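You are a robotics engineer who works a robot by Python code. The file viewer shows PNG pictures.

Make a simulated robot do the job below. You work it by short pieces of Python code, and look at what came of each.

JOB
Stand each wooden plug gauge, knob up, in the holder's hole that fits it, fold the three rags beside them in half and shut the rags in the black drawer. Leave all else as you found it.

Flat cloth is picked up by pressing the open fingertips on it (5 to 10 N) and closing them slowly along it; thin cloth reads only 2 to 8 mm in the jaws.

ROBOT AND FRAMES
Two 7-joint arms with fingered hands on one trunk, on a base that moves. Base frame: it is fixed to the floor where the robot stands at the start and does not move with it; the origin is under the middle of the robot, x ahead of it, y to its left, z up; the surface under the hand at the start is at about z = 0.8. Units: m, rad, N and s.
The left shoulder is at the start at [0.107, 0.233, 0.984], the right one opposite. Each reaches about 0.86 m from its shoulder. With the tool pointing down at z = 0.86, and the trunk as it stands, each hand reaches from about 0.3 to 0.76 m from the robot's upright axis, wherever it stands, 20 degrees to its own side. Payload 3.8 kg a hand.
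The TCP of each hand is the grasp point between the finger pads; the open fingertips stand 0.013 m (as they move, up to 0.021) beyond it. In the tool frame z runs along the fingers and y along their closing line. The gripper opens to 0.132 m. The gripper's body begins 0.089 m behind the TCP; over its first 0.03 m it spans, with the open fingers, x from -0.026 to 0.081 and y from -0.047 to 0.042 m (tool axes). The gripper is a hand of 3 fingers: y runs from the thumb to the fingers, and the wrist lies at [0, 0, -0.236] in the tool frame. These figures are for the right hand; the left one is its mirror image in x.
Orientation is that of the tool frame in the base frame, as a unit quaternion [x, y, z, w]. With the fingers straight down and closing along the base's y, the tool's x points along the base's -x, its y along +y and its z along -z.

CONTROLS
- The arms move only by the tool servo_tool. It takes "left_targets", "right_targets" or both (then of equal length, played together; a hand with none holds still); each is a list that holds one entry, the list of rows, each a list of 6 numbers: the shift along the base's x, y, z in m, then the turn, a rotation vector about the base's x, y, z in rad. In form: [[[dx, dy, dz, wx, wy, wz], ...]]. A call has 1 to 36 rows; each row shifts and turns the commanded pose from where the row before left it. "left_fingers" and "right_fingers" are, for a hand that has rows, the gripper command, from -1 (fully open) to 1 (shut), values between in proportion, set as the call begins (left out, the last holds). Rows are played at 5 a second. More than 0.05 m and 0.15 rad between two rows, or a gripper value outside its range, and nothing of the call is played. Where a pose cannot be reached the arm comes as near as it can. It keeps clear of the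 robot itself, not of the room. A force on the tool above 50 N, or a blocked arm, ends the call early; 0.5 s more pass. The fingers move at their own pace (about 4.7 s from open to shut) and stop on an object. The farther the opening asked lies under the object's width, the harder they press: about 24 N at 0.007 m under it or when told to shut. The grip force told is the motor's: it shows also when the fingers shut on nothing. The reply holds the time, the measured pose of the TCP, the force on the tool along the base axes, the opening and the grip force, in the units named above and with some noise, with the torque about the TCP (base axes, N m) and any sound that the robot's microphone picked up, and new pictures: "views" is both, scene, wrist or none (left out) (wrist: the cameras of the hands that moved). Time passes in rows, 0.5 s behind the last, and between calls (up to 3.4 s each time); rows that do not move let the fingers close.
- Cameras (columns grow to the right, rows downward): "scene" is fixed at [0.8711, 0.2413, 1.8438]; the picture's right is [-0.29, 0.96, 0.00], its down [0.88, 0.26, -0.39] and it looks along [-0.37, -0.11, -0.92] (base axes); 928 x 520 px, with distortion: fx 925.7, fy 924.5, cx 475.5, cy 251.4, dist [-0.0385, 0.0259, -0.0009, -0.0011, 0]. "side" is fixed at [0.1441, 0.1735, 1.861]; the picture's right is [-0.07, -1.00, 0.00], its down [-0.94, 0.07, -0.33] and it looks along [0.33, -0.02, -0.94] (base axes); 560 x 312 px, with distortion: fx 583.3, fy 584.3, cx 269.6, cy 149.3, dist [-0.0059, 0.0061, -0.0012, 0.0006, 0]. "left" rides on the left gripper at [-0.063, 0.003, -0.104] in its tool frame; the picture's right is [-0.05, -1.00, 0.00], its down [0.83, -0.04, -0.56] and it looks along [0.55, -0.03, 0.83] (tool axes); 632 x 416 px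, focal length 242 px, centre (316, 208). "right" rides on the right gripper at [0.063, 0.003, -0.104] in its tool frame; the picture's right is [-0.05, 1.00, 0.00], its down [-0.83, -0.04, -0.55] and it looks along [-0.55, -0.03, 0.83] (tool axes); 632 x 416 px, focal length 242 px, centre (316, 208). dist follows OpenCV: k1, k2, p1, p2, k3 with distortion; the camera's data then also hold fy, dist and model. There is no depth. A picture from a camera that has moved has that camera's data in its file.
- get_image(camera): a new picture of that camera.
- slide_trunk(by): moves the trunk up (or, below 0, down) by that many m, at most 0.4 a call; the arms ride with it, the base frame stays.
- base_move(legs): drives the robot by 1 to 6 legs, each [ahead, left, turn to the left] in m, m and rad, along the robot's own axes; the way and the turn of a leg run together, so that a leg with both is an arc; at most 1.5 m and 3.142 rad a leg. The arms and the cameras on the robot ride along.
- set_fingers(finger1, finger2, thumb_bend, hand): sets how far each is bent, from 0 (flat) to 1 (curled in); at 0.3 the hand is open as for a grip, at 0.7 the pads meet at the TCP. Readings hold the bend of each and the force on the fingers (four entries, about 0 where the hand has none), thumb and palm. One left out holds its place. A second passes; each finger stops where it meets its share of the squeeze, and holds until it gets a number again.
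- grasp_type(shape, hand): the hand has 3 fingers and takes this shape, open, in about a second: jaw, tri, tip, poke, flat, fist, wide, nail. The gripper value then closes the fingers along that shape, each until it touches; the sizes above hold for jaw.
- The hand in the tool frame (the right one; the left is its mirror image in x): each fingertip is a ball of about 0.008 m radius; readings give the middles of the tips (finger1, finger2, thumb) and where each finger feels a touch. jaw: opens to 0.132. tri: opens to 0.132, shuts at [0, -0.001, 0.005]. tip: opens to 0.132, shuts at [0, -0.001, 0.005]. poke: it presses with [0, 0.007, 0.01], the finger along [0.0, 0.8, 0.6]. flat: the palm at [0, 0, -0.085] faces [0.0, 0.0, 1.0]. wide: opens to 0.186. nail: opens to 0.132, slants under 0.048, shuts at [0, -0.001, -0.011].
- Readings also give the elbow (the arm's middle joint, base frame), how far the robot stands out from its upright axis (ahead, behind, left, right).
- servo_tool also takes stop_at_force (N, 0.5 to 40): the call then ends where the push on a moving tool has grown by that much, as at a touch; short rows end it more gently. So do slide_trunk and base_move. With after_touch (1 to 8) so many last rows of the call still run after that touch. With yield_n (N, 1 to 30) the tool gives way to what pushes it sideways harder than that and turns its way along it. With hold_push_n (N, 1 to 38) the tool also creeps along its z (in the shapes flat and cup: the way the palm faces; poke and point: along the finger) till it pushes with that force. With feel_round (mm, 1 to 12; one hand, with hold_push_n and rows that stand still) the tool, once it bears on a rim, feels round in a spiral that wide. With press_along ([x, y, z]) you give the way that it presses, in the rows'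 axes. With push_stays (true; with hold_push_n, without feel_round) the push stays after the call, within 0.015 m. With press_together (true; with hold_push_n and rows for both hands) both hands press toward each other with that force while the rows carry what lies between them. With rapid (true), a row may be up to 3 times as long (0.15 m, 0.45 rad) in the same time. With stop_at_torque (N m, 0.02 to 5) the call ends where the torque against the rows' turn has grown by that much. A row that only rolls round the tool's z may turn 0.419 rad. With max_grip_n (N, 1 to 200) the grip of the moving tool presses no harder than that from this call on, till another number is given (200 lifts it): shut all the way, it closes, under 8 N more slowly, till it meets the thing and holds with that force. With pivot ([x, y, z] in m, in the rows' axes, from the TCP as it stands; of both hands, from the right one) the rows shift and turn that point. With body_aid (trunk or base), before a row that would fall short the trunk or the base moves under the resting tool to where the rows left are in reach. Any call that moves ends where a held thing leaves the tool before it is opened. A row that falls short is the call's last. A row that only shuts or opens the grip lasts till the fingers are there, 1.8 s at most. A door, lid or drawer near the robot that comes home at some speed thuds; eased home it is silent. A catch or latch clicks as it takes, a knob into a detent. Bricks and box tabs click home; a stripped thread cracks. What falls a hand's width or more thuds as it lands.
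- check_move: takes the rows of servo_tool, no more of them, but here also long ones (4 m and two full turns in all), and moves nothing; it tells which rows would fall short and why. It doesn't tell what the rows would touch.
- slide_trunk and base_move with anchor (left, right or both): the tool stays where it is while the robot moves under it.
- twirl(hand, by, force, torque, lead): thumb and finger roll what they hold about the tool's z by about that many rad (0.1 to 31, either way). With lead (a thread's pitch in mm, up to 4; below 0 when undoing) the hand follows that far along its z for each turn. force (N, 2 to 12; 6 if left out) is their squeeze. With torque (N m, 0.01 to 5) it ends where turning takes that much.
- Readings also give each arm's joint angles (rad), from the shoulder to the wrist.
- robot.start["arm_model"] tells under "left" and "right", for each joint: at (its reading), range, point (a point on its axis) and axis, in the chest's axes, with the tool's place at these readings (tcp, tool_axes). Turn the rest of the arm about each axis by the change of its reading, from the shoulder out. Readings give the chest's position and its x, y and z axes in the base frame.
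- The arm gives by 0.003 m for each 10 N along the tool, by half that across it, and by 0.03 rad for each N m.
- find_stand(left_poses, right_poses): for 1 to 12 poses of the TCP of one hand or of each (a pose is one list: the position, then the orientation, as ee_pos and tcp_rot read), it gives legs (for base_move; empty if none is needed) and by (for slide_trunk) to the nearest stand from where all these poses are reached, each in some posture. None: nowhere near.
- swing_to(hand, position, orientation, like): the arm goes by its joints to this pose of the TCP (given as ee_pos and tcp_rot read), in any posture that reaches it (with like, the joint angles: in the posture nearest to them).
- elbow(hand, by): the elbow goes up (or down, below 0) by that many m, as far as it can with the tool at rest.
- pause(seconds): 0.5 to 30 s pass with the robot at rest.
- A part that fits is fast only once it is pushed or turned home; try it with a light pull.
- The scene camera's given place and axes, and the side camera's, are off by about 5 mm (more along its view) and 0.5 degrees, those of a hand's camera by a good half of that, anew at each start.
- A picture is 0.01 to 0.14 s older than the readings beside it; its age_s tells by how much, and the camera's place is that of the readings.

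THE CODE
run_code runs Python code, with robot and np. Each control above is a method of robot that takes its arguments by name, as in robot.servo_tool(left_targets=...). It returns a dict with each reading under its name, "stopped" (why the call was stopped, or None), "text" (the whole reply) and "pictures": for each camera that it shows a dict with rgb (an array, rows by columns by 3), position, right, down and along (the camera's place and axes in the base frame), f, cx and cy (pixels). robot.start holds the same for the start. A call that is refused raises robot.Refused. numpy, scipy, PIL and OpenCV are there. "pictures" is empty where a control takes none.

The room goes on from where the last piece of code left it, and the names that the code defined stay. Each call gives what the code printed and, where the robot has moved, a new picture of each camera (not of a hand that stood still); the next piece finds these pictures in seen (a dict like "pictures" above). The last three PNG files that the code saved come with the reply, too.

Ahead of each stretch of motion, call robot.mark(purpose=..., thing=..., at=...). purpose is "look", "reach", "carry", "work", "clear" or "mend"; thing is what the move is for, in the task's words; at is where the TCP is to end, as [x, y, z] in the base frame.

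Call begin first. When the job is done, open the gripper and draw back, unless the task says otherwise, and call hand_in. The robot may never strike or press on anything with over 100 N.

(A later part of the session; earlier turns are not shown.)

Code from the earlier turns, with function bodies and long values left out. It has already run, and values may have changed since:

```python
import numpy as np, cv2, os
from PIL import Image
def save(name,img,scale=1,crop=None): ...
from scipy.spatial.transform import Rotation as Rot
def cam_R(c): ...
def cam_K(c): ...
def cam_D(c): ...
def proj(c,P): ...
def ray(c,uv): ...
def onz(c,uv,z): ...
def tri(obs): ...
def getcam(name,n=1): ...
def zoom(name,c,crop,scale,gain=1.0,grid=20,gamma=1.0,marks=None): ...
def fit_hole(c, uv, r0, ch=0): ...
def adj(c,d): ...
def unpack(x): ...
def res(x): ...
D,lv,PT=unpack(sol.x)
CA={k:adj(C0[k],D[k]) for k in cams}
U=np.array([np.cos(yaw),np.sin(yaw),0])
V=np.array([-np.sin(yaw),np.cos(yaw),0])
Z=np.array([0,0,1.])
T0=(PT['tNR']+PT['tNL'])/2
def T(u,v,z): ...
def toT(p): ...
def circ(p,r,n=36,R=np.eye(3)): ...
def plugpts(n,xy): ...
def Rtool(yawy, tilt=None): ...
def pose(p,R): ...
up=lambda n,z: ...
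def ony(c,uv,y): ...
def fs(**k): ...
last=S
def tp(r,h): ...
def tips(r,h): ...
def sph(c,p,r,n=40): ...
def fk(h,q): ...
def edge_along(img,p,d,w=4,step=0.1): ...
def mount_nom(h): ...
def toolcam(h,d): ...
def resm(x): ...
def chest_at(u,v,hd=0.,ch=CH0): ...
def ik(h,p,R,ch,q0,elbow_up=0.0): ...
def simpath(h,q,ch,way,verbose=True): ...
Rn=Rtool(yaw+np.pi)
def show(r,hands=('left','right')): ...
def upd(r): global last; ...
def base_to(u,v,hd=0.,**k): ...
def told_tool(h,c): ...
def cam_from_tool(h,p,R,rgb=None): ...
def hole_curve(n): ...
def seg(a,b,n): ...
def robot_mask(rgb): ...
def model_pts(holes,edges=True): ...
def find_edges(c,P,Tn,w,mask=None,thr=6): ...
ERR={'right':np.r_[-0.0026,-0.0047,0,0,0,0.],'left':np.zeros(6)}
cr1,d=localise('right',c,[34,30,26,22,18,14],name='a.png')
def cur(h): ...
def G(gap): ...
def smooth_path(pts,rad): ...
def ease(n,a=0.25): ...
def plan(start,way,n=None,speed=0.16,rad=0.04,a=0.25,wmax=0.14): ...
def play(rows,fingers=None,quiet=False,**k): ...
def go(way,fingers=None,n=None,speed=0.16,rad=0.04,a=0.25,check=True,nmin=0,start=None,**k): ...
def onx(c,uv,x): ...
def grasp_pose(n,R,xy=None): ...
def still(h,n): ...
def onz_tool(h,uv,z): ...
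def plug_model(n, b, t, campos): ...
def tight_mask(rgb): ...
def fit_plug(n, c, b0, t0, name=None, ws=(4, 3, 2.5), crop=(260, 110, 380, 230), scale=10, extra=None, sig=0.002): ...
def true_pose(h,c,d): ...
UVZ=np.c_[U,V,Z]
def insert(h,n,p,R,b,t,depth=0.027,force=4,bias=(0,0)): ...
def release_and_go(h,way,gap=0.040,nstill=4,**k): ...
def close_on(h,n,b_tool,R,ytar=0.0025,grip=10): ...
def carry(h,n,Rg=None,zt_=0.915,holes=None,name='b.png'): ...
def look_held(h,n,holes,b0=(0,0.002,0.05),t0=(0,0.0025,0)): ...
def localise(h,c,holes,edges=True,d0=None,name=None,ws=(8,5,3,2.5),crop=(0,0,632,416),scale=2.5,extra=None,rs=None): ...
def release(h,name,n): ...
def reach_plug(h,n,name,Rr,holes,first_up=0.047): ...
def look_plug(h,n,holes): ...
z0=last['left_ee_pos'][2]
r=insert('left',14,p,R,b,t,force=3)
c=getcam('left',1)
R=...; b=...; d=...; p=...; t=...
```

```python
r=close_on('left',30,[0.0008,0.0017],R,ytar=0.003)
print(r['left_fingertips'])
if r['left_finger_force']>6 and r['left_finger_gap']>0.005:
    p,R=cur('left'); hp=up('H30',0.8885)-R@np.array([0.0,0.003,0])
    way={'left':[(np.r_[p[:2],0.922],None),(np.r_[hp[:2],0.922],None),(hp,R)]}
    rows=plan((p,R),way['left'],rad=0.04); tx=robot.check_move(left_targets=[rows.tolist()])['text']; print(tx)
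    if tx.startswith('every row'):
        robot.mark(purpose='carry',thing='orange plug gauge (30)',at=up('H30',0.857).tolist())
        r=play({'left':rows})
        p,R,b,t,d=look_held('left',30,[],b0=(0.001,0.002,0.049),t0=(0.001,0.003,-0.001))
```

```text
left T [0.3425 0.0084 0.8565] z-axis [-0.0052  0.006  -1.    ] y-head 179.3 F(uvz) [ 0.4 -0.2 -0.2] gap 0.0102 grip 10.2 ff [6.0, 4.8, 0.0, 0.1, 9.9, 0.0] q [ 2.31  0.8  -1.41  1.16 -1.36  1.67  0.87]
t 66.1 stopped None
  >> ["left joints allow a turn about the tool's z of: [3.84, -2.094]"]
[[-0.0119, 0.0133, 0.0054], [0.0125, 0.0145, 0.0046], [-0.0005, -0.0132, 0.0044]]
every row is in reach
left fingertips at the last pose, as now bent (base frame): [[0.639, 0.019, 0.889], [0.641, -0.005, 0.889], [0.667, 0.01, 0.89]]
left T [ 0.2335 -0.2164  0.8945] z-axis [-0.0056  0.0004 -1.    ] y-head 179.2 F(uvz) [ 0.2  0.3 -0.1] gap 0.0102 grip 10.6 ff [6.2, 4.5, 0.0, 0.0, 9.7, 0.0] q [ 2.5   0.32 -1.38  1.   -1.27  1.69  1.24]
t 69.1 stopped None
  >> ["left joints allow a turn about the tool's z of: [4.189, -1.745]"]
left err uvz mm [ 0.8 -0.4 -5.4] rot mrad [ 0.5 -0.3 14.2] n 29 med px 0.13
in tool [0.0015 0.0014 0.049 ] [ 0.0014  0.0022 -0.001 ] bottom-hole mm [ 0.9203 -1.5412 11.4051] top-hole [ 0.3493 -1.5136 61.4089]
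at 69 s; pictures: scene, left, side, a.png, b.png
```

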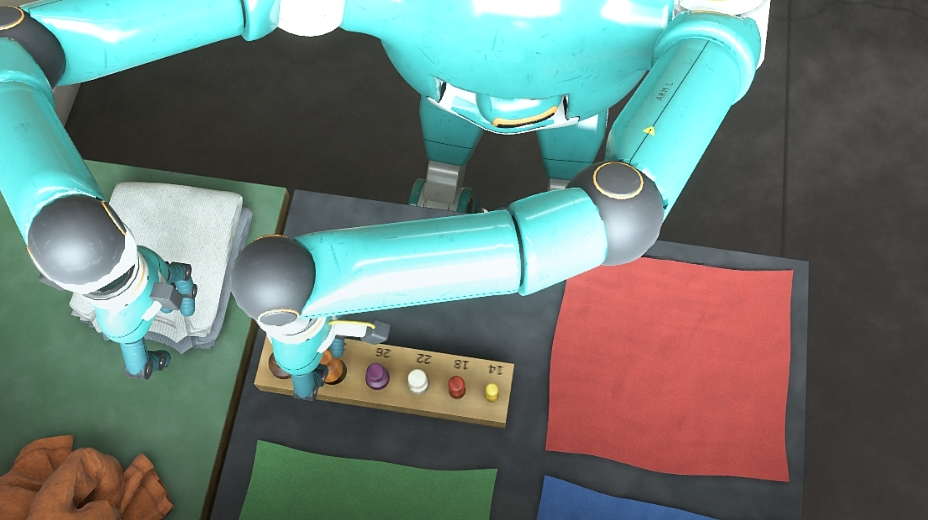

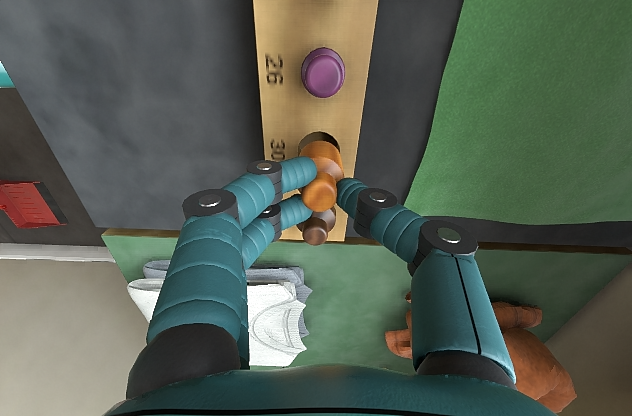

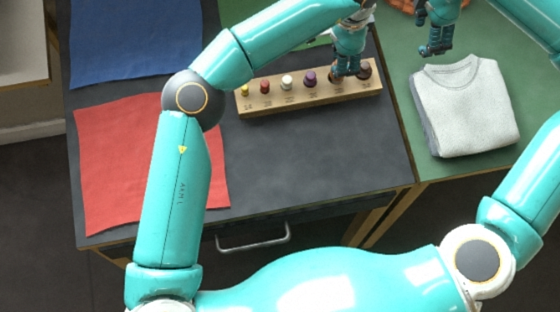

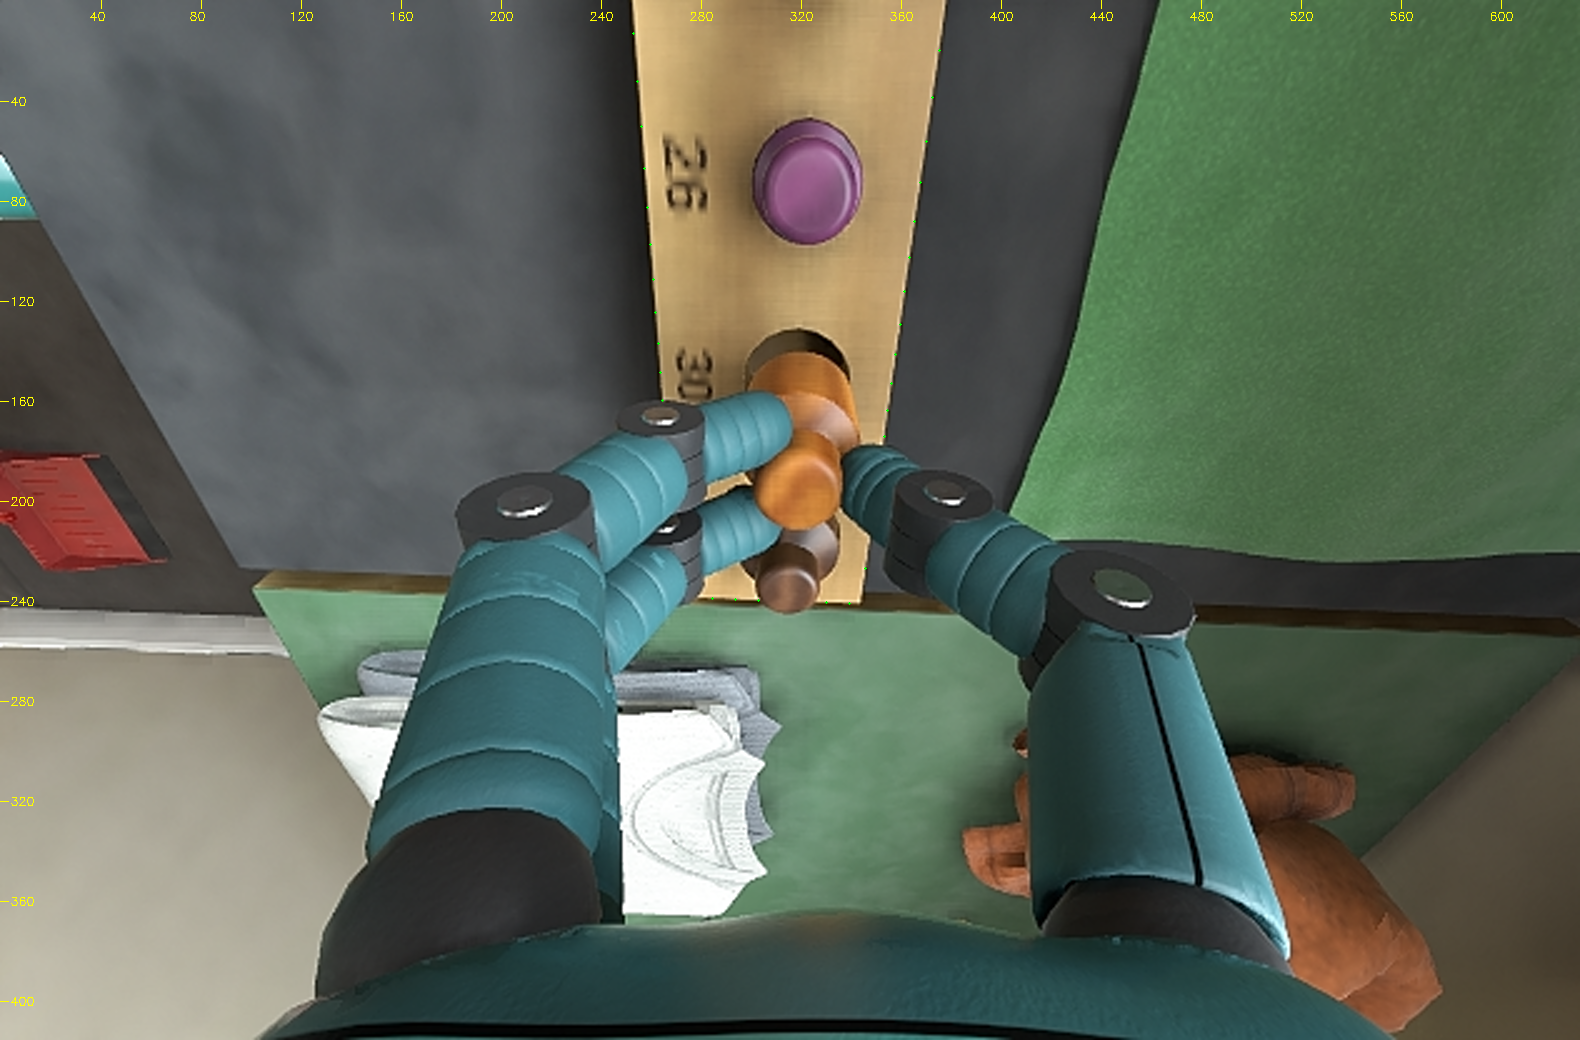

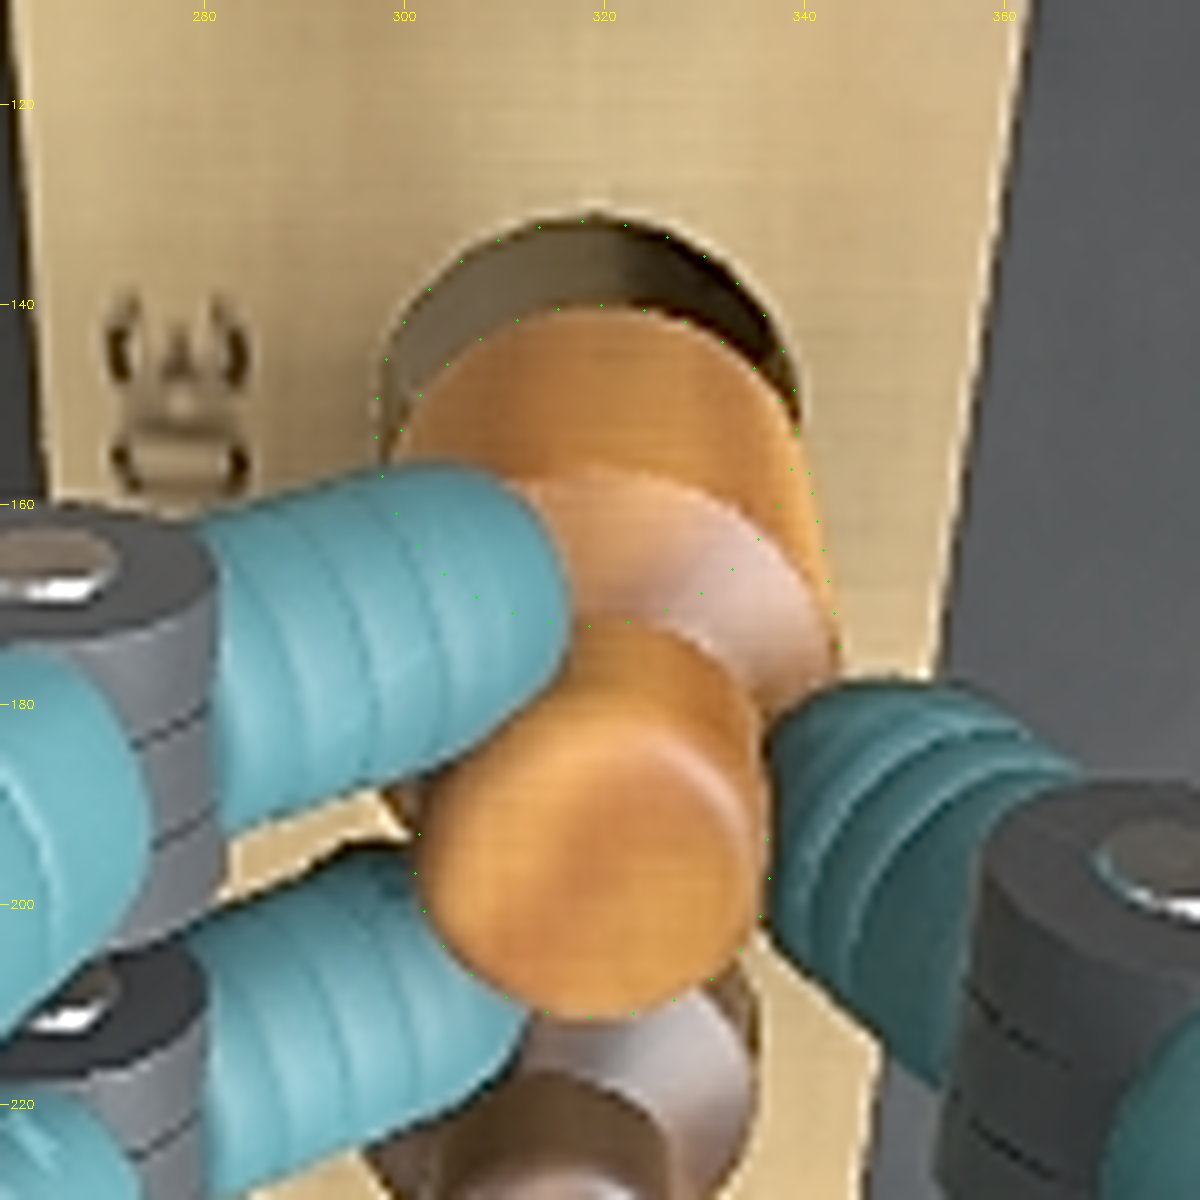

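```python
z0=last['left_ee_pos'][2]
r=insert('left',30,p,R,b,t,bias=(0,0.0003))
if z0-r['left_ee_pos'][2]>0.031:
    release('left','orange plug gauge (30)',30)
c=getcam('left',1); zoom('c.png',c,(240,100,400,240),5,gamma=0.8)
ERR['left']=np.r_[UVZ@np.array([0.0007,-0.001,-0.0052]),UVZ@np.array([0.0005,-0.0003,0.0135])]
ERR['right']=np.r_[UVZ@np.array([-0.0037,-0.0047,-0.0015]),UVZ@np.array([-0.002,0.010,-0.002])]
```

```text
left T [ 0.233  -0.2145  0.863 ] z-axis [-0.0143 -0.0018 -0.9999] y-head 179.4 F(uvz) [ 0.2 -0.3  1.1] gap 0.0109 grip 10.2 ff [7.1, 4.8, 0.0, 0.0, 10.7, 0.0] q [ 2.45  0.33 -1.4   1.06 -1.29  1.64  1.26]
t 71.7 stopped stopped in row 10 (left hand): the force on the tool changed by as much as was asked; the commanded pose now lies on the row's line, as far along as the tool got
  >> ["left joints allow a turn about the tool's z of: [4.189, -1.745]", "stopped in row 10 (left hand): the force on the tool changed by as much as was asked; the commanded pose now lies on the row's line, as far along as the tool got"]
foot below the rim, mm 20.1
  >> ["left joints allow a turn about the tool's z of: [4.189, -1.745]"]
at 73 s; pictures: scene, left, side, c.png
```

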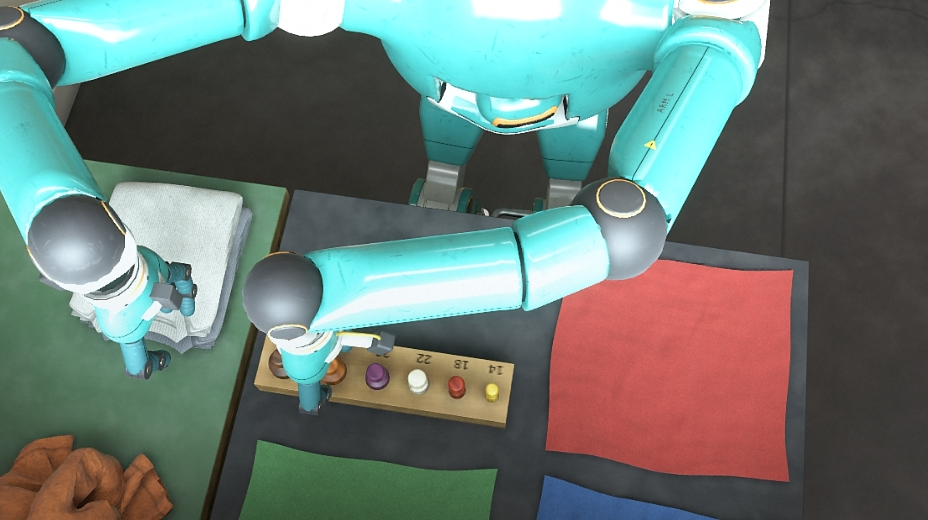

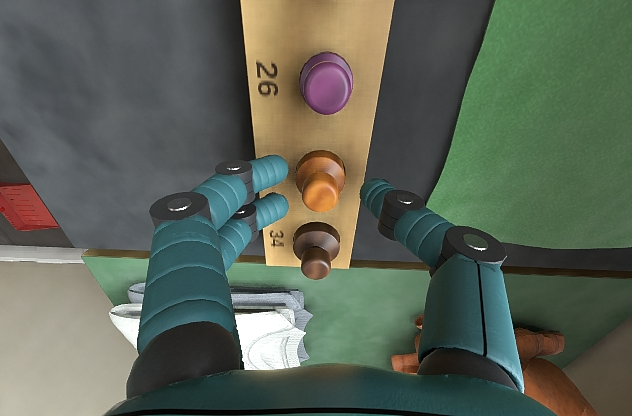

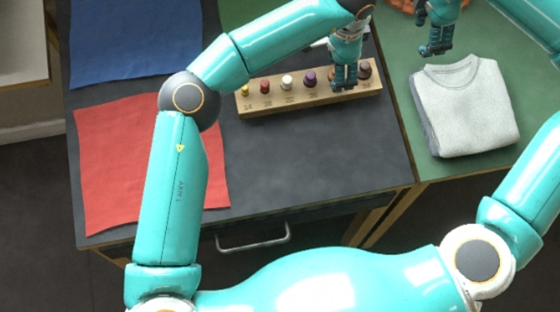

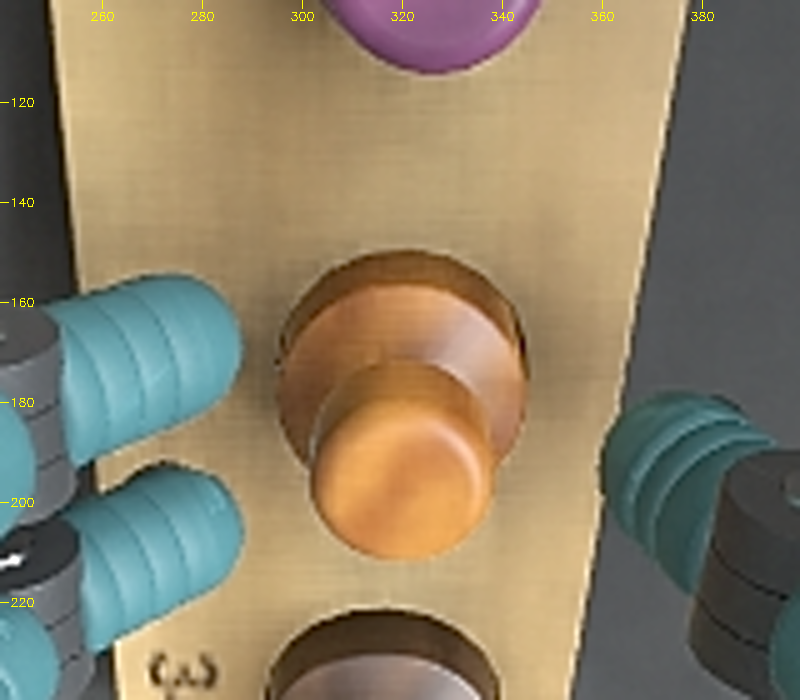

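```python
def cmask(rgb,col):
    hsv=cv2.cvtColor(rgb,cv2.COLOR_RGB2HSV).astype(int); h,s,v=hsv[...,0],hsv[...,1],hsv[...,2]
    m={'red':((h<8)|(h>170))&(s>70)&(v>60),'blue':(h>102)&(h<125)&(s>70)&(v>35),'green':(h>45)&(h<72)&(s>60)&(v>35)}[col]
    return cv2.morphologyEx(m.astype(np.uint8),cv2.MORPH_OPEN,np.ones((2,2),np.uint8))
def topview(c,z,ur=(-0.05,0.62),vr=(-0.36,0.36),res=0.001):
    us=np.arange(ur[1],ur[0],-res); vs=np.arange(vr[1],vr[0],-res); uu,vv=np.meshgrid(us,vs,indexing='ij')
    P=T0+uu[...,None]*U+vv[...,None]*V+z*Z; uv=proj(c,P.reshape(-1,3)).reshape(*uu.shape,2).astype(np.float32)
    behind=((P-c['position'])@c['along'])<0.01; uv[behind]=-10
    return cv2.remap(c['rgb'],uv[...,0],uv[...,1],cv2.INTER_LINEAR),us,vs
def gridded(im,us,vs,step=0.05,gamma=0.8):
    im=np.ascontiguousarray((255*(im/255.)**gamma).astype(np.uint8))
    for u in np.arange(np.ceil(us[-1]/step)*step,us[0],step):
        i=int(np.argmin(abs(us-u))); im[i,::4]=(255,255,0); cv2.putText(im,'%.2f'%u,(2,i-2),0,0.4,(255,255,0),1)
    for v in np.arange(np.ceil(vs[-1]/step)*step,vs[0],step):
        j=int(np.argmin(abs(vs-v))); im[::4,j]=(255,255,0); cv2.putText(im,'%.2f'%v,(j+2,12),0,0.4,(255,255,0),1)
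    return im
def tv(name,cs,z=0.8034,**k):
    ims=[]
    for c in cs:
        im,us,vs=topview(c,z,**k); ims.append(gridded(im,us,vs))
    Image.fromarray(np.hstack(ims)).save(name)
def fixed(name,n=3): return dict(CA[name],rgb=getcam(name,n)['rgb'])
tv('a.png',[CA['scene'],CA['side']]); tv('b.png',[cr1])
def edges_of(c,col,ur,vr,z=0.8034):
    im,us,vs=topview(c,z,ur,vr); m=cmask(im,col); n,lab,st,_=cv2.connectedComponentsWithStats(m); m=lab==1+np.argmax(st[1:,4])
    return m,us,vs
for c,col,ur,vr in((CA['scene'],'red',(-0.02,0.3),(0,0.33)),(cr1,'green',(0.28,0.6),(-0.32,0.0)),(CA['side'],'blue',(0.28,0.6),(0,0.33))):
    m,us,vs=edges_of(c,col,ur,vr); print(col,'area',m.sum()*1e-6)
    for j in range(20,len(vs),30):
        if m[:,j].any(): print('  v %.3f u %.3f..%.3f'%(vs[j],us[m[:,j]].min(),us[m[:,j]].max()))
    for i in range(40,len(us),40):
        if m[i].any(): print('  u %.3f v %.3f..%.3f'%(us[i],vs[m[i]].min(),vs[m[i]].max()))
ch=chest_at(-0.25,0.158)
Rtl=lambda deg:Rot.from_rotvec(-V*np.radians(deg)).as_matrix()@Rn
for h,v in(('right',0.053),('left',0.263)):
    simpath(h,np.array(last[h+'_joint angles']),ch,[('redpick',T(.145,v,.815),Rn),('lift',T(.19,v,.96),Rn),('lay',T(.045,v,.825),Rtl(0)),('lay10',T(.045,v,.825),Rtl(10)),('bluehover',T(.437,v,.86),Rn),('bluepick',T(.437,v,.815),Rn),('lift',T(.41,v,.96),Rtl(15)),('lay',T(.19,v,.825),Rtl(25))])
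```

```text
red area 0.069091
  v 0.280 u 0.017..0.271
  v 0.250 u 0.022..0.272
  v 0.220 u 0.025..0.275
  v 0.190 u 0.024..0.279
  v 0.160 u 0.024..0.280
  v 0.130 u 0.024..0.278
  v 0.100 u 0.026..0.274
  v 0.070 u 0.023..0.274
  v 0.040 u 0.020..0.275
  u 0.260 v 0.030..0.302
  u 0.220 v 0.028..0.297
  u 0.180 v 0.024..0.297
  u 0.140 v 0.024..0.299
  u 0.100 v 0.027..0.299
  u 0.060 v 0.030..0.298
  u 0.020 v 0.032..0.300
green area 0.0584
  v -0.020 u 0.306..0.417
  v -0.050 u 0.308..0.543
  v -0.080 u 0.313..0.551
  v -0.110 u 0.315..0.555
  v -0.140 u 0.315..0.563
  v -0.170 u 0.315..0.558
  v -0.200 u 0.317..0.550
  v -0.230 u 0.318..0.548
  v -0.260 u 0.314..0.552
  v -0.290 u 0.316..0.452
  u 0.560 v -0.165..-0.120
  u 0.520 v -0.276..-0.054
  u 0.480 v -0.288..-0.028
  u 0.440 v -0.291..-0.023
  u 0.400 v -0.287..-0.022
  u 0.360 v -0.286..-0.022
  u 0.320 v -0.292..-0.020
blue area 0.051518999999999995
  v 0.280 u 0.316..0.524
  v 0.250 u 0.318..0.518
  v 0.220 u 0.318..0.512
  v 0.190 u 0.316..0.506
  v 0.160 u 0.314..0.501
  v 0.130 u 0.313..0.495
  v 0.100 u 0.311..0.489
  v 0.070 u 0.307..0.483
  v 0.040 u 0.302..0.477
  u 0.520 v 0.258..0.286
  u 0.480 v 0.052..0.290
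  u 0.440 v 0.016..0.296
  u 0.400 v 0.022..0.298
  u 0.360 v 0.028..0.300
  u 0.320 v 0.031..0.305
right redpick [ 2.32  1.17 -1.43  2.25  1.84 -1.46 -1.57] err 0.0 elbow [ 0.1175 -0.2438  1.0766]
right lift [ 2.57  1.15 -1.36  1.89  2.1  -1.72 -1.79] err 0.0 elbow [ 0.1003 -0.2262  1.1374]
right lay [ 1.8   0.82 -0.67  2.51  1.87 -2.01 -1.05] err 2.5 elbow [ 0.1554 -0.1903  0.9286]
right lay10 [ 1.93  0.8  -0.78  2.51  1.79 -2.01 -1.  ] err 23.6 elbow [ 0.1658 -0.1701  0.9595]
right bluehover [ 2.37  0.63 -1.57  0.68  1.87 -1.66 -2.58] err 0.0 elbow [ 0.1712 -0.08    1.0624]
right bluepick [ 2.3   0.65 -1.55  0.76  1.83 -1.58 -2.54] err 0.0 elbow [ 0.1754 -0.0915  1.0401]
right lift [ 2.51  0.88 -1.47  1.19  1.73 -1.6  -2.29] err 0.0 elbow [ 0.1424 -0.1518  1.1182]
right lay [ 2.35  1.16 -1.45  2.43  1.39 -1.5  -1.33] err 0.0 elbow [ 0.1169 -0.2419  1.0819]
left redpick [ 2.33  1.17 -1.44  2.25 -1.3   1.45  1.57] err 0.0 elbow [0.117  0.5596 1.0785]
left lift [ 2.59  1.15 -1.38  1.89 -1.04  1.71  1.34] err 0.0 elbow [0.0988 0.5423 1.14  ]
left lay [ 1.8   0.82 -0.67  2.51 -1.27  2.01  2.09] err 2.5 elbow [0.1555 0.5063 0.9287]
left lay10 [ 1.93  0.8  -0.78  2.51 -1.35  2.01  2.14] err 23.6 elbow [0.1659 0.4861 0.9596]
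left bluehover [ 2.41  0.63 -1.68  0.68 -1.17  1.62  0.55] err 0.0 elbow [0.1693 0.3939 1.0704]
left bluepick [ 2.34  0.64 -1.69  0.76 -1.19  1.53  0.58] err 0.0 elbow [0.1734 0.4044 1.0516]
left lift [ 2.52  0.89 -1.5   1.19 -1.39  1.59  0.85] err 0.0 elbow [0.1409 0.4675 1.1219]
left lay [ 2.35  1.16 -1.45  2.43 -1.75  1.49  1.81] err 0.0 elbow [0.1168 0.5578 1.0823]
at 73 s; pictures: a.png, b.png
```

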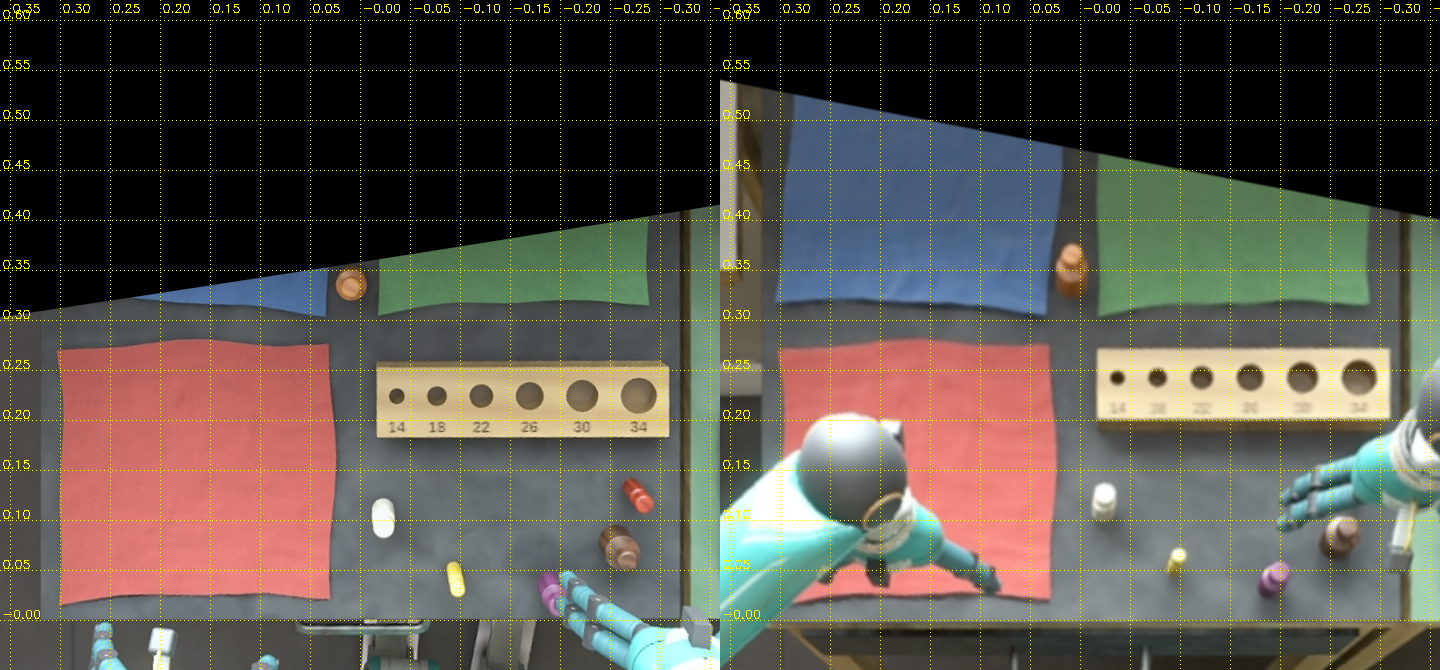

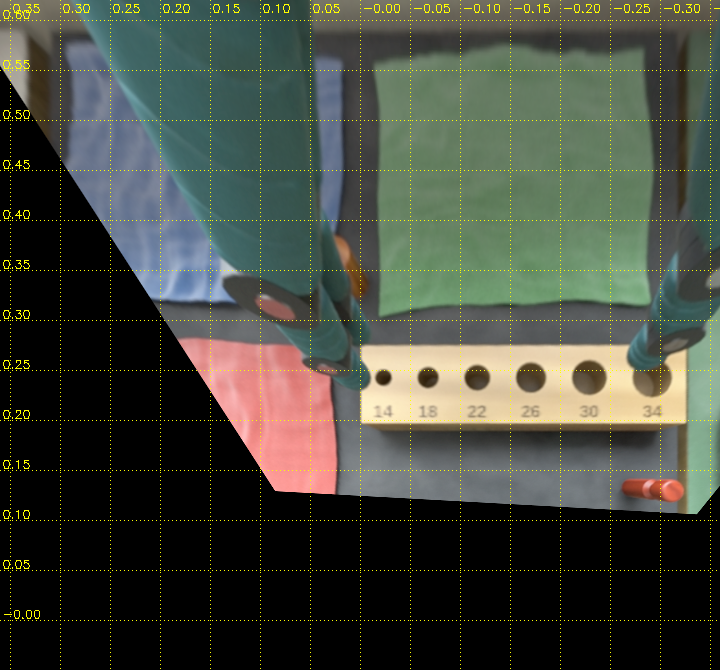

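```python
pl,Rl=cur('left'); pr,Rr_=cur('right')
rl=plan((pl,Rl),[(pl+Z*0.05,None),(T(0.204,0.028,0.905),Rn)],rad=0.03,speed=0.19)
rr=plan((pr,Rr_),[(T(0.204,-0.186,0.905),Rn)],n=len(rl)-3); rr=np.vstack([np.zeros((3,6)),rr])
tx=robot.check_move(left_targets=[rl.tolist()],right_targets=[rr.tolist()])['text']; print(tx)
assert tx.startswith('every row')
robot.mark(purpose='reach',thing='red rag',at=T(0.148,0.269,0.815).tolist())
r=play({'left':rl,'right':rr},{'left':G(0.05),'right':G(0.05)})
r=base_to(-0.34,0.162); show(r)
def handcam(h,n=2):
    c=getcam(h,n); p,R=true_pose(h,c,ERR[h]); return cam_from_tool(h,p,R,c['rgb'])
tv('a.png',[handcam('left'),handcam('right')])
print(toT(cur('left')[0]),toT(cur('right')[0]))
```

```text
every row is in reach
left fingertips at the last pose, as now bent (base frame): [[0.564, 0.256, 0.904], [0.567, 0.233, 0.905], [0.622, 0.251, 0.906]]
right fingertips at the last pose, as now bent (base frame): [[0.597, 0.023, 0.9], [0.594, 0.047, 0.901], [0.652, 0.042, 0.902]]
left T [0.2035 0.0294 0.9099] z-axis [-0.0056  0.0004 -1.    ] y-head 179.2 F(uvz) [ 0.1 -0.5  0.2] gap 0.0483 grip 0.0 ff [0.1, 0.0, 0.0, 0.0, 0.0, 0.0] q [ 2.38  1.1  -1.31  1.8  -1.2   1.71  1.26]
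right T [ 0.207  -0.1815  0.9062] z-axis [ 0.0071  0.001  -1.    ] y-head -179.9 F(uvz) [-0.2 -0.4 -0.3] gap 0.0496 grip 0.1 ff [0.0, 0.0, 0.0, 0.1, 0.1, 0.1] q [ 2.27  1.05 -1.16  1.8   1.86 -1.79 -1.84]
t 75.7 stopped None
  >> ["left joints allow a turn about the tool's z of: [4.363, -1.745]", "right joints allow a turn about the tool's z of: [5.061, -1.222]"]
base [-0.3403  0.171 ] 0.1630428957268661
left T [0.1471 0.2787 0.9098] z-axis [ 0.0032  0.0054 -1.    ] y-head 179.6 F(uvz) [-0.  -0.1  0.1] gap 0.0483 grip 0.0 ff [0.0, 0.1, 0.0, 0.0, 0.0, 0.0] q [ 2.39  1.1  -1.31  1.8  -1.21  1.71  1.26]
right T [0.151  0.0675 0.9062] z-axis [ 0.0071  0.001  -1.    ] y-head -179.5 F(uvz) [ 0.1 -0.2 -0.7] gap 0.0496 grip 0.1 ff [0.0, 0.1, 0.0, 0.0, 0.0, 0.1] q [ 2.27  1.06 -1.16  1.8   1.86 -1.79 -1.84]
t 78.7 stopped None
[0.147  0.2781 0.905 ] [0.1481 0.0633 0.9052]
at 79 s; pictures: scene, right, left, side, a.png
```

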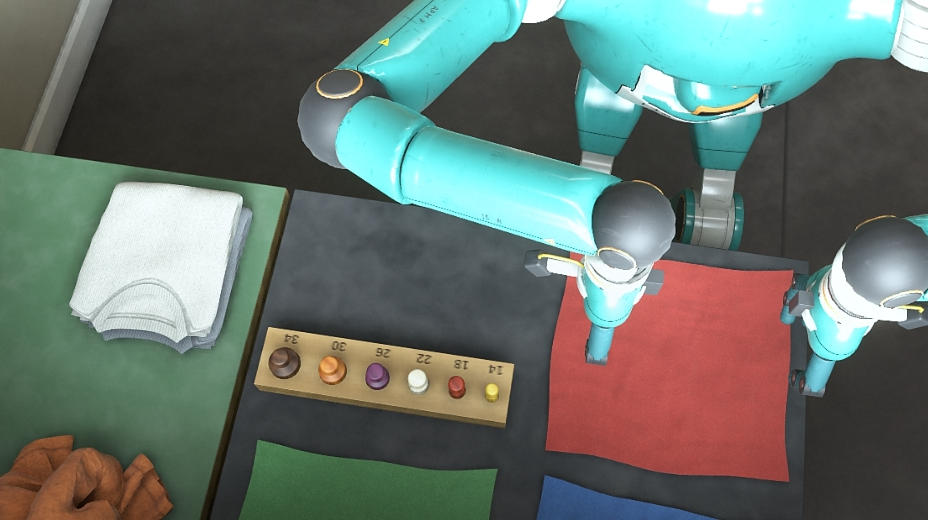

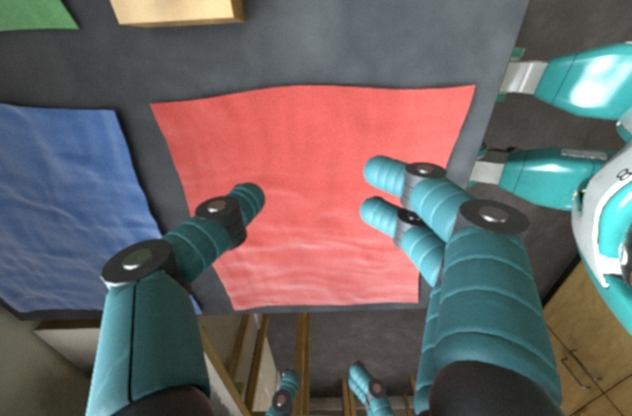

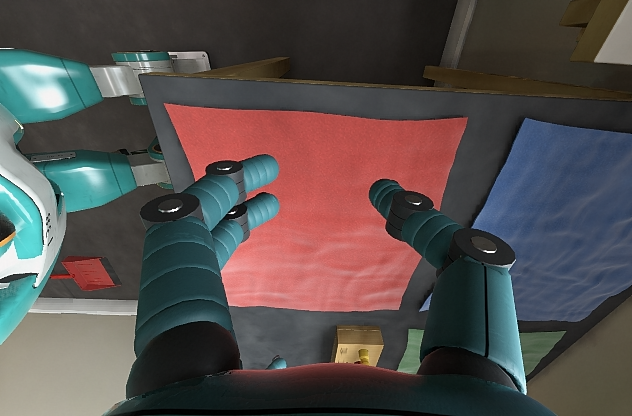

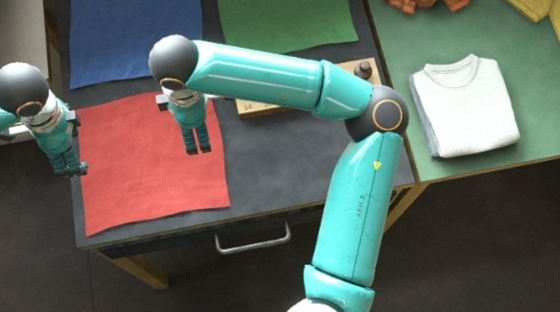

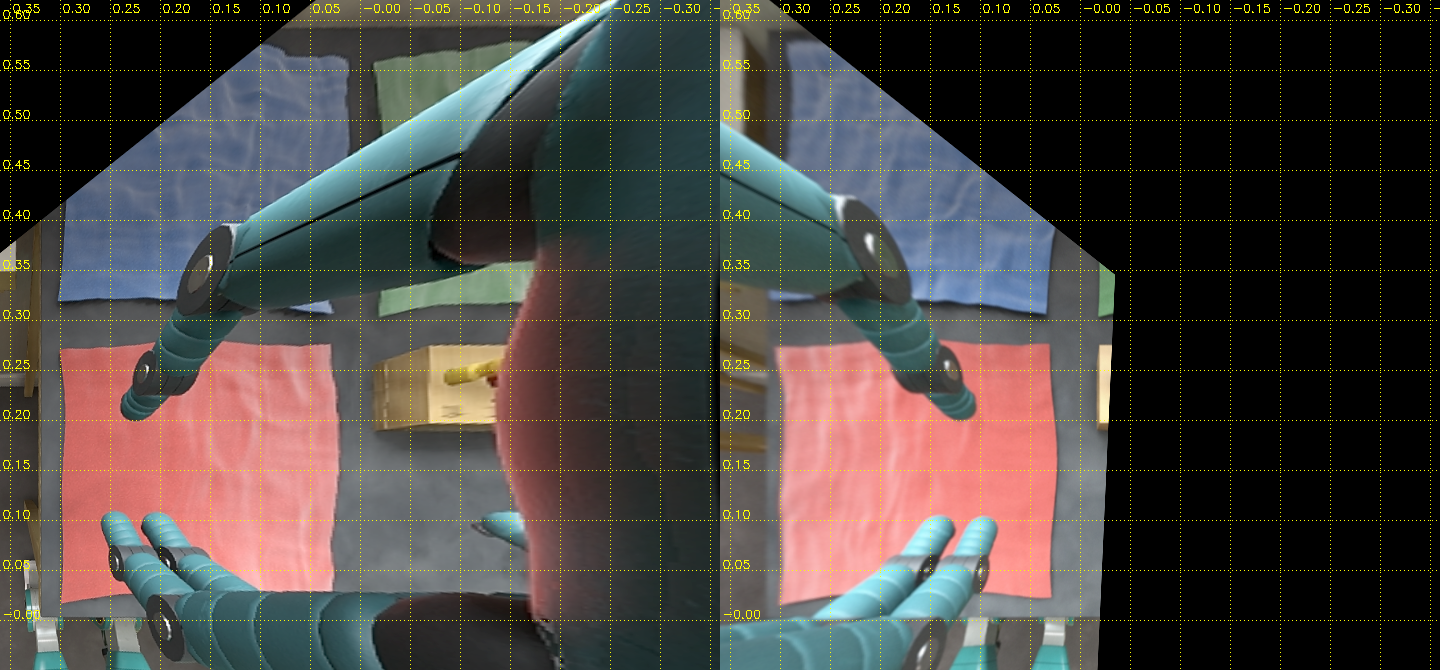

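```python
BOTH=('left','right')
def still2(n): return {h:np.zeros((n,6)) for h in BOTH}
def snap(crop=(150,60,490,300),scale=2.8):
    ims=[]
    for h in BOTH:
        c=getcam(h,1); zoom('tmp_.png',c,crop,scale,gamma=0.85,grid=40); ims.append(np.array(Image.open('tmp_.png')))
    os.remove('tmp_.png'); Image.fromarray(np.hstack(ims)).save('h.png')
r=go({'left':[(T(0.146,0.268,0.86),Rn),(T(0.146,0.268,0.821),Rn)],'right':[(T(0.148,0.056,0.86),Rn),(T(0.148,0.056,0.821),Rn)]},rad=0.02,check=False,speed=0.12)
r=play(still2(5),hold_push_n=7)
print([toT(cur(h)[0]) for h in BOTH],[r[h+'_fingertips'] for h in BOTH])
snap()
```

```text
left T [0.1458 0.2691 0.8248] z-axis [ 0.0026 -0.003  -1.    ] y-head 179.2 F(uvz) [0. 0. 0.] gap 0.0483 grip 0.0 ff [0.0, 0.0, 0.0, 0.1, 0.0, 0.0] q [ 2.24  1.07 -1.36  1.9  -1.35  1.56  1.31]
right T [0.1506 0.0604 0.8214] z-axis [ 0.0071  0.001  -1.    ] y-head 180.0 F(uvz) [ 0.2 -0.  -0.1] gap 0.0496 grip 0.1 ff [0.0, 0.0, 0.0, 0.0, 0.0, 0.0] q [ 2.13  1.08 -1.23  1.9   1.73 -1.64 -1.82]
t 80.0 stopped None
  >> ["left joints allow a turn about the tool's z of: [4.363, -1.745]", "right joints allow a turn about the tool's z of: [4.887, -1.047]"]
left T [0.1459 0.2691 0.8191] z-axis [ 0.0011 -0.0043 -1.    ] y-head 179.2 F(uvz) [0.  1.6 8.1] gap 0.049 grip 0.1 ff [0.1, 0.1, 0.1, 0.0, 0.0, 0.0] q [ 2.23  1.07 -1.36  1.9  -1.36  1.56  1.31]
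right T [0.1505 0.0602 0.8147] z-axis [ 0.0043  0.0011 -1.    ] y-head -179.9 F(uvz) [-0.  -1.1  7. ] gap 0.0496 grip 0.0 ff [0.1, 0.0, 0.0, 0.0, 0.0, 0.1] q [ 2.11  1.08 -1.23  1.91  1.72 -1.63 -1.83]
t 81.5 stopped None
  >> ["left joints allow a turn about the tool's z of: [4.363, -1.745]", "right joints allow a turn about the tool's z of: [4.887, -1.047]"]
[array([0.1459, 0.2682, 0.8143]), array([0.1476, 0.0561, 0.8137])] [[[-0.0124, 0.0318, 0.0048], [0.0121, 0.0325, 0.0043], [-0.0003, -0.0343, 0.0046]], [[0.0118, 0.0334, 0.005], [-0.0113, 0.0321, 0.0049], [0.0001, -0.0337, 0.0042]]]
at 82 s; pictures: scene, right, left, side, h.png
```

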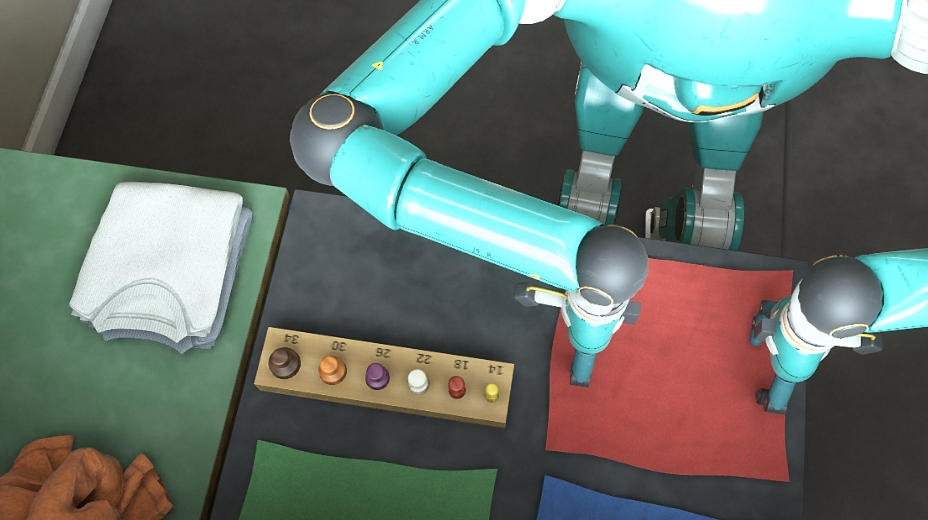

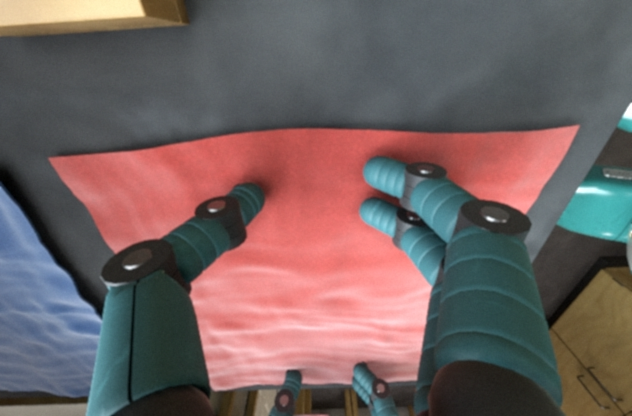

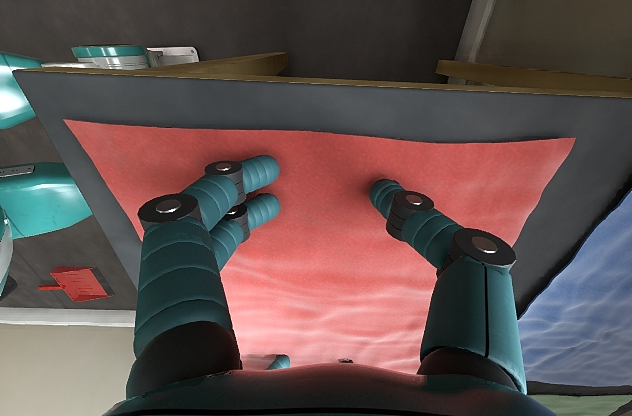

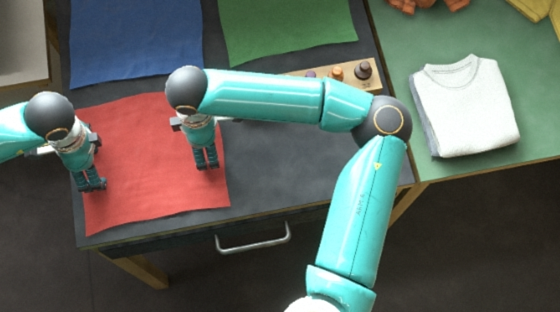

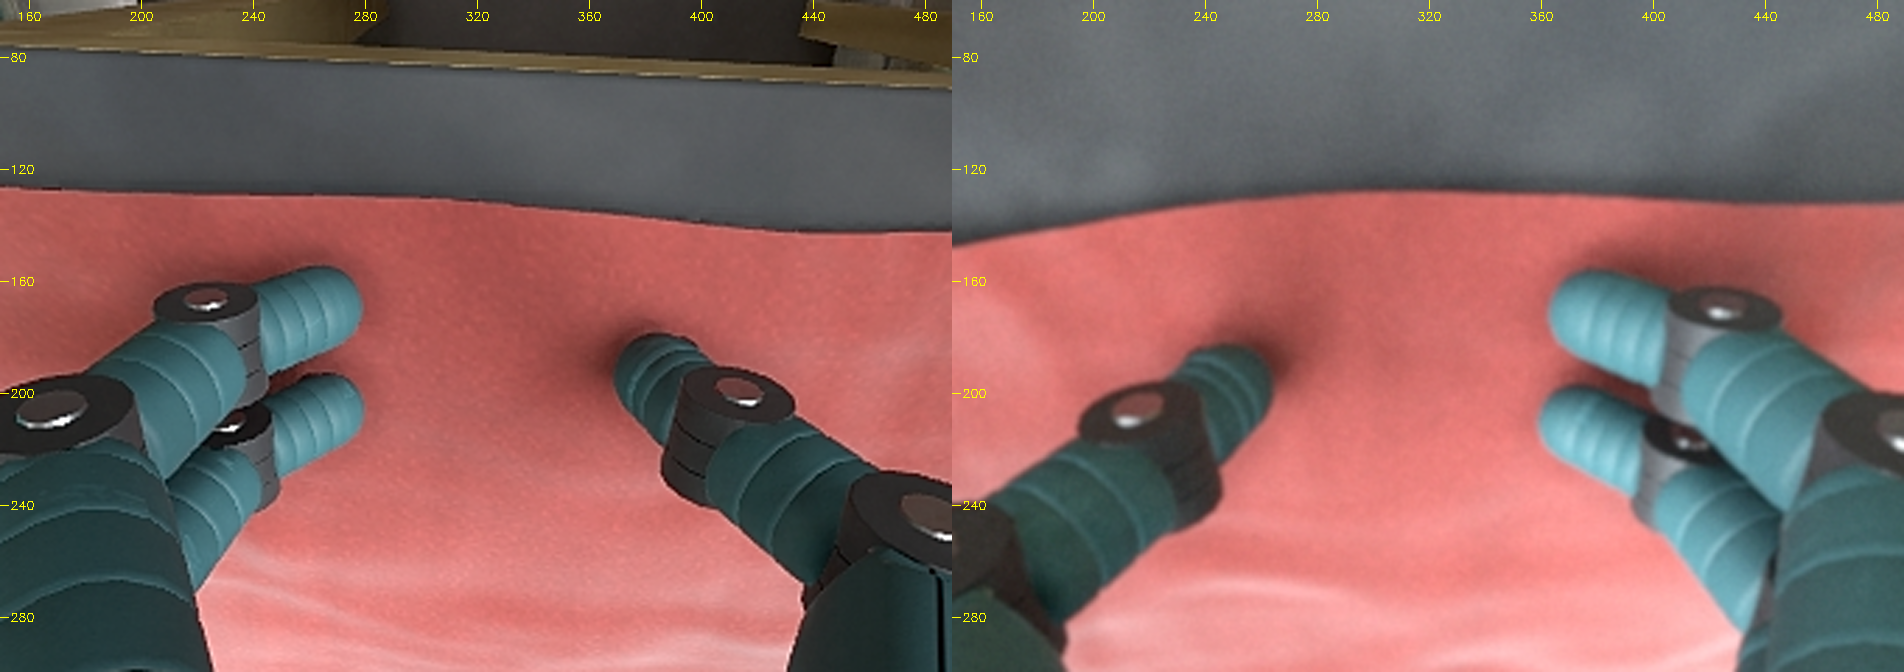

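```python
robot.mark(purpose='work',thing='red rag',at=T(0.146,0.268,0.814).tolist())
r=play(still2(11),{'left':1.0,'right':1.0},hold_push_n=7,max_grip_n=200)
print([toT(cur(h)[0]) for h in BOTH],[r[h+'_fingertips'] for h in BOTH])
snap(); tv('a.png',[fixed('scene'),fixed('side')],ur=(-0.05,0.36),vr=(-0.05,0.36),res=0.0005)
```

```text
left T [0.1448 0.2689 0.82  ] z-axis [-0.003  -0.0026 -1.    ] y-head 179.1 F(uvz) [ 0.8 -0.2  1.5] gap 0.0205 grip 0.0 ff [0.0, 0.0, 0.0, 0.0, 0.1, 0.1] q [ 2.23  1.07 -1.36  1.9  -1.35  1.56  1.31]
right T [0.151  0.0606 0.8134] z-axis [ 0.013   0.0034 -0.9999] y-head 180.0 F(uvz) [-0.3 -0.5  4.4] gap 0.0096 grip 0.0 ff [0.1, 0.0, 0.0, 0.0, 0.0, 0.0] q [ 2.11  1.08 -1.23  1.91  1.71 -1.63 -1.82]
t 83.7 stopped stopped in row 1 (right hand): the held thing left the tool; the commanded pose is now the measured one
  >> ["left joints allow a turn about the tool's z of: [4.363, -1.745]", "right joints allow a turn about the tool's z of: [4.887, -1.047]", 'stopped in row 1 (right hand): the held thing left the tool; the commanded pose is now the measured one']
[array([0.145 , 0.2681, 0.8151]), array([0.148 , 0.0567, 0.8142])] [[[-0.0127, 0.0301, 0.0054], [0.0127, 0.0294, 0.0056], [0.0002, -0.0084, 0.005]], [[0.0125, 0.0115, 0.0045], [-0.0123, 0.0124, 0.0039], [-0.0006, -0.007, 0.0017]]]
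at 85 s; pictures: scene, right, left, side, h.png, a.png
```

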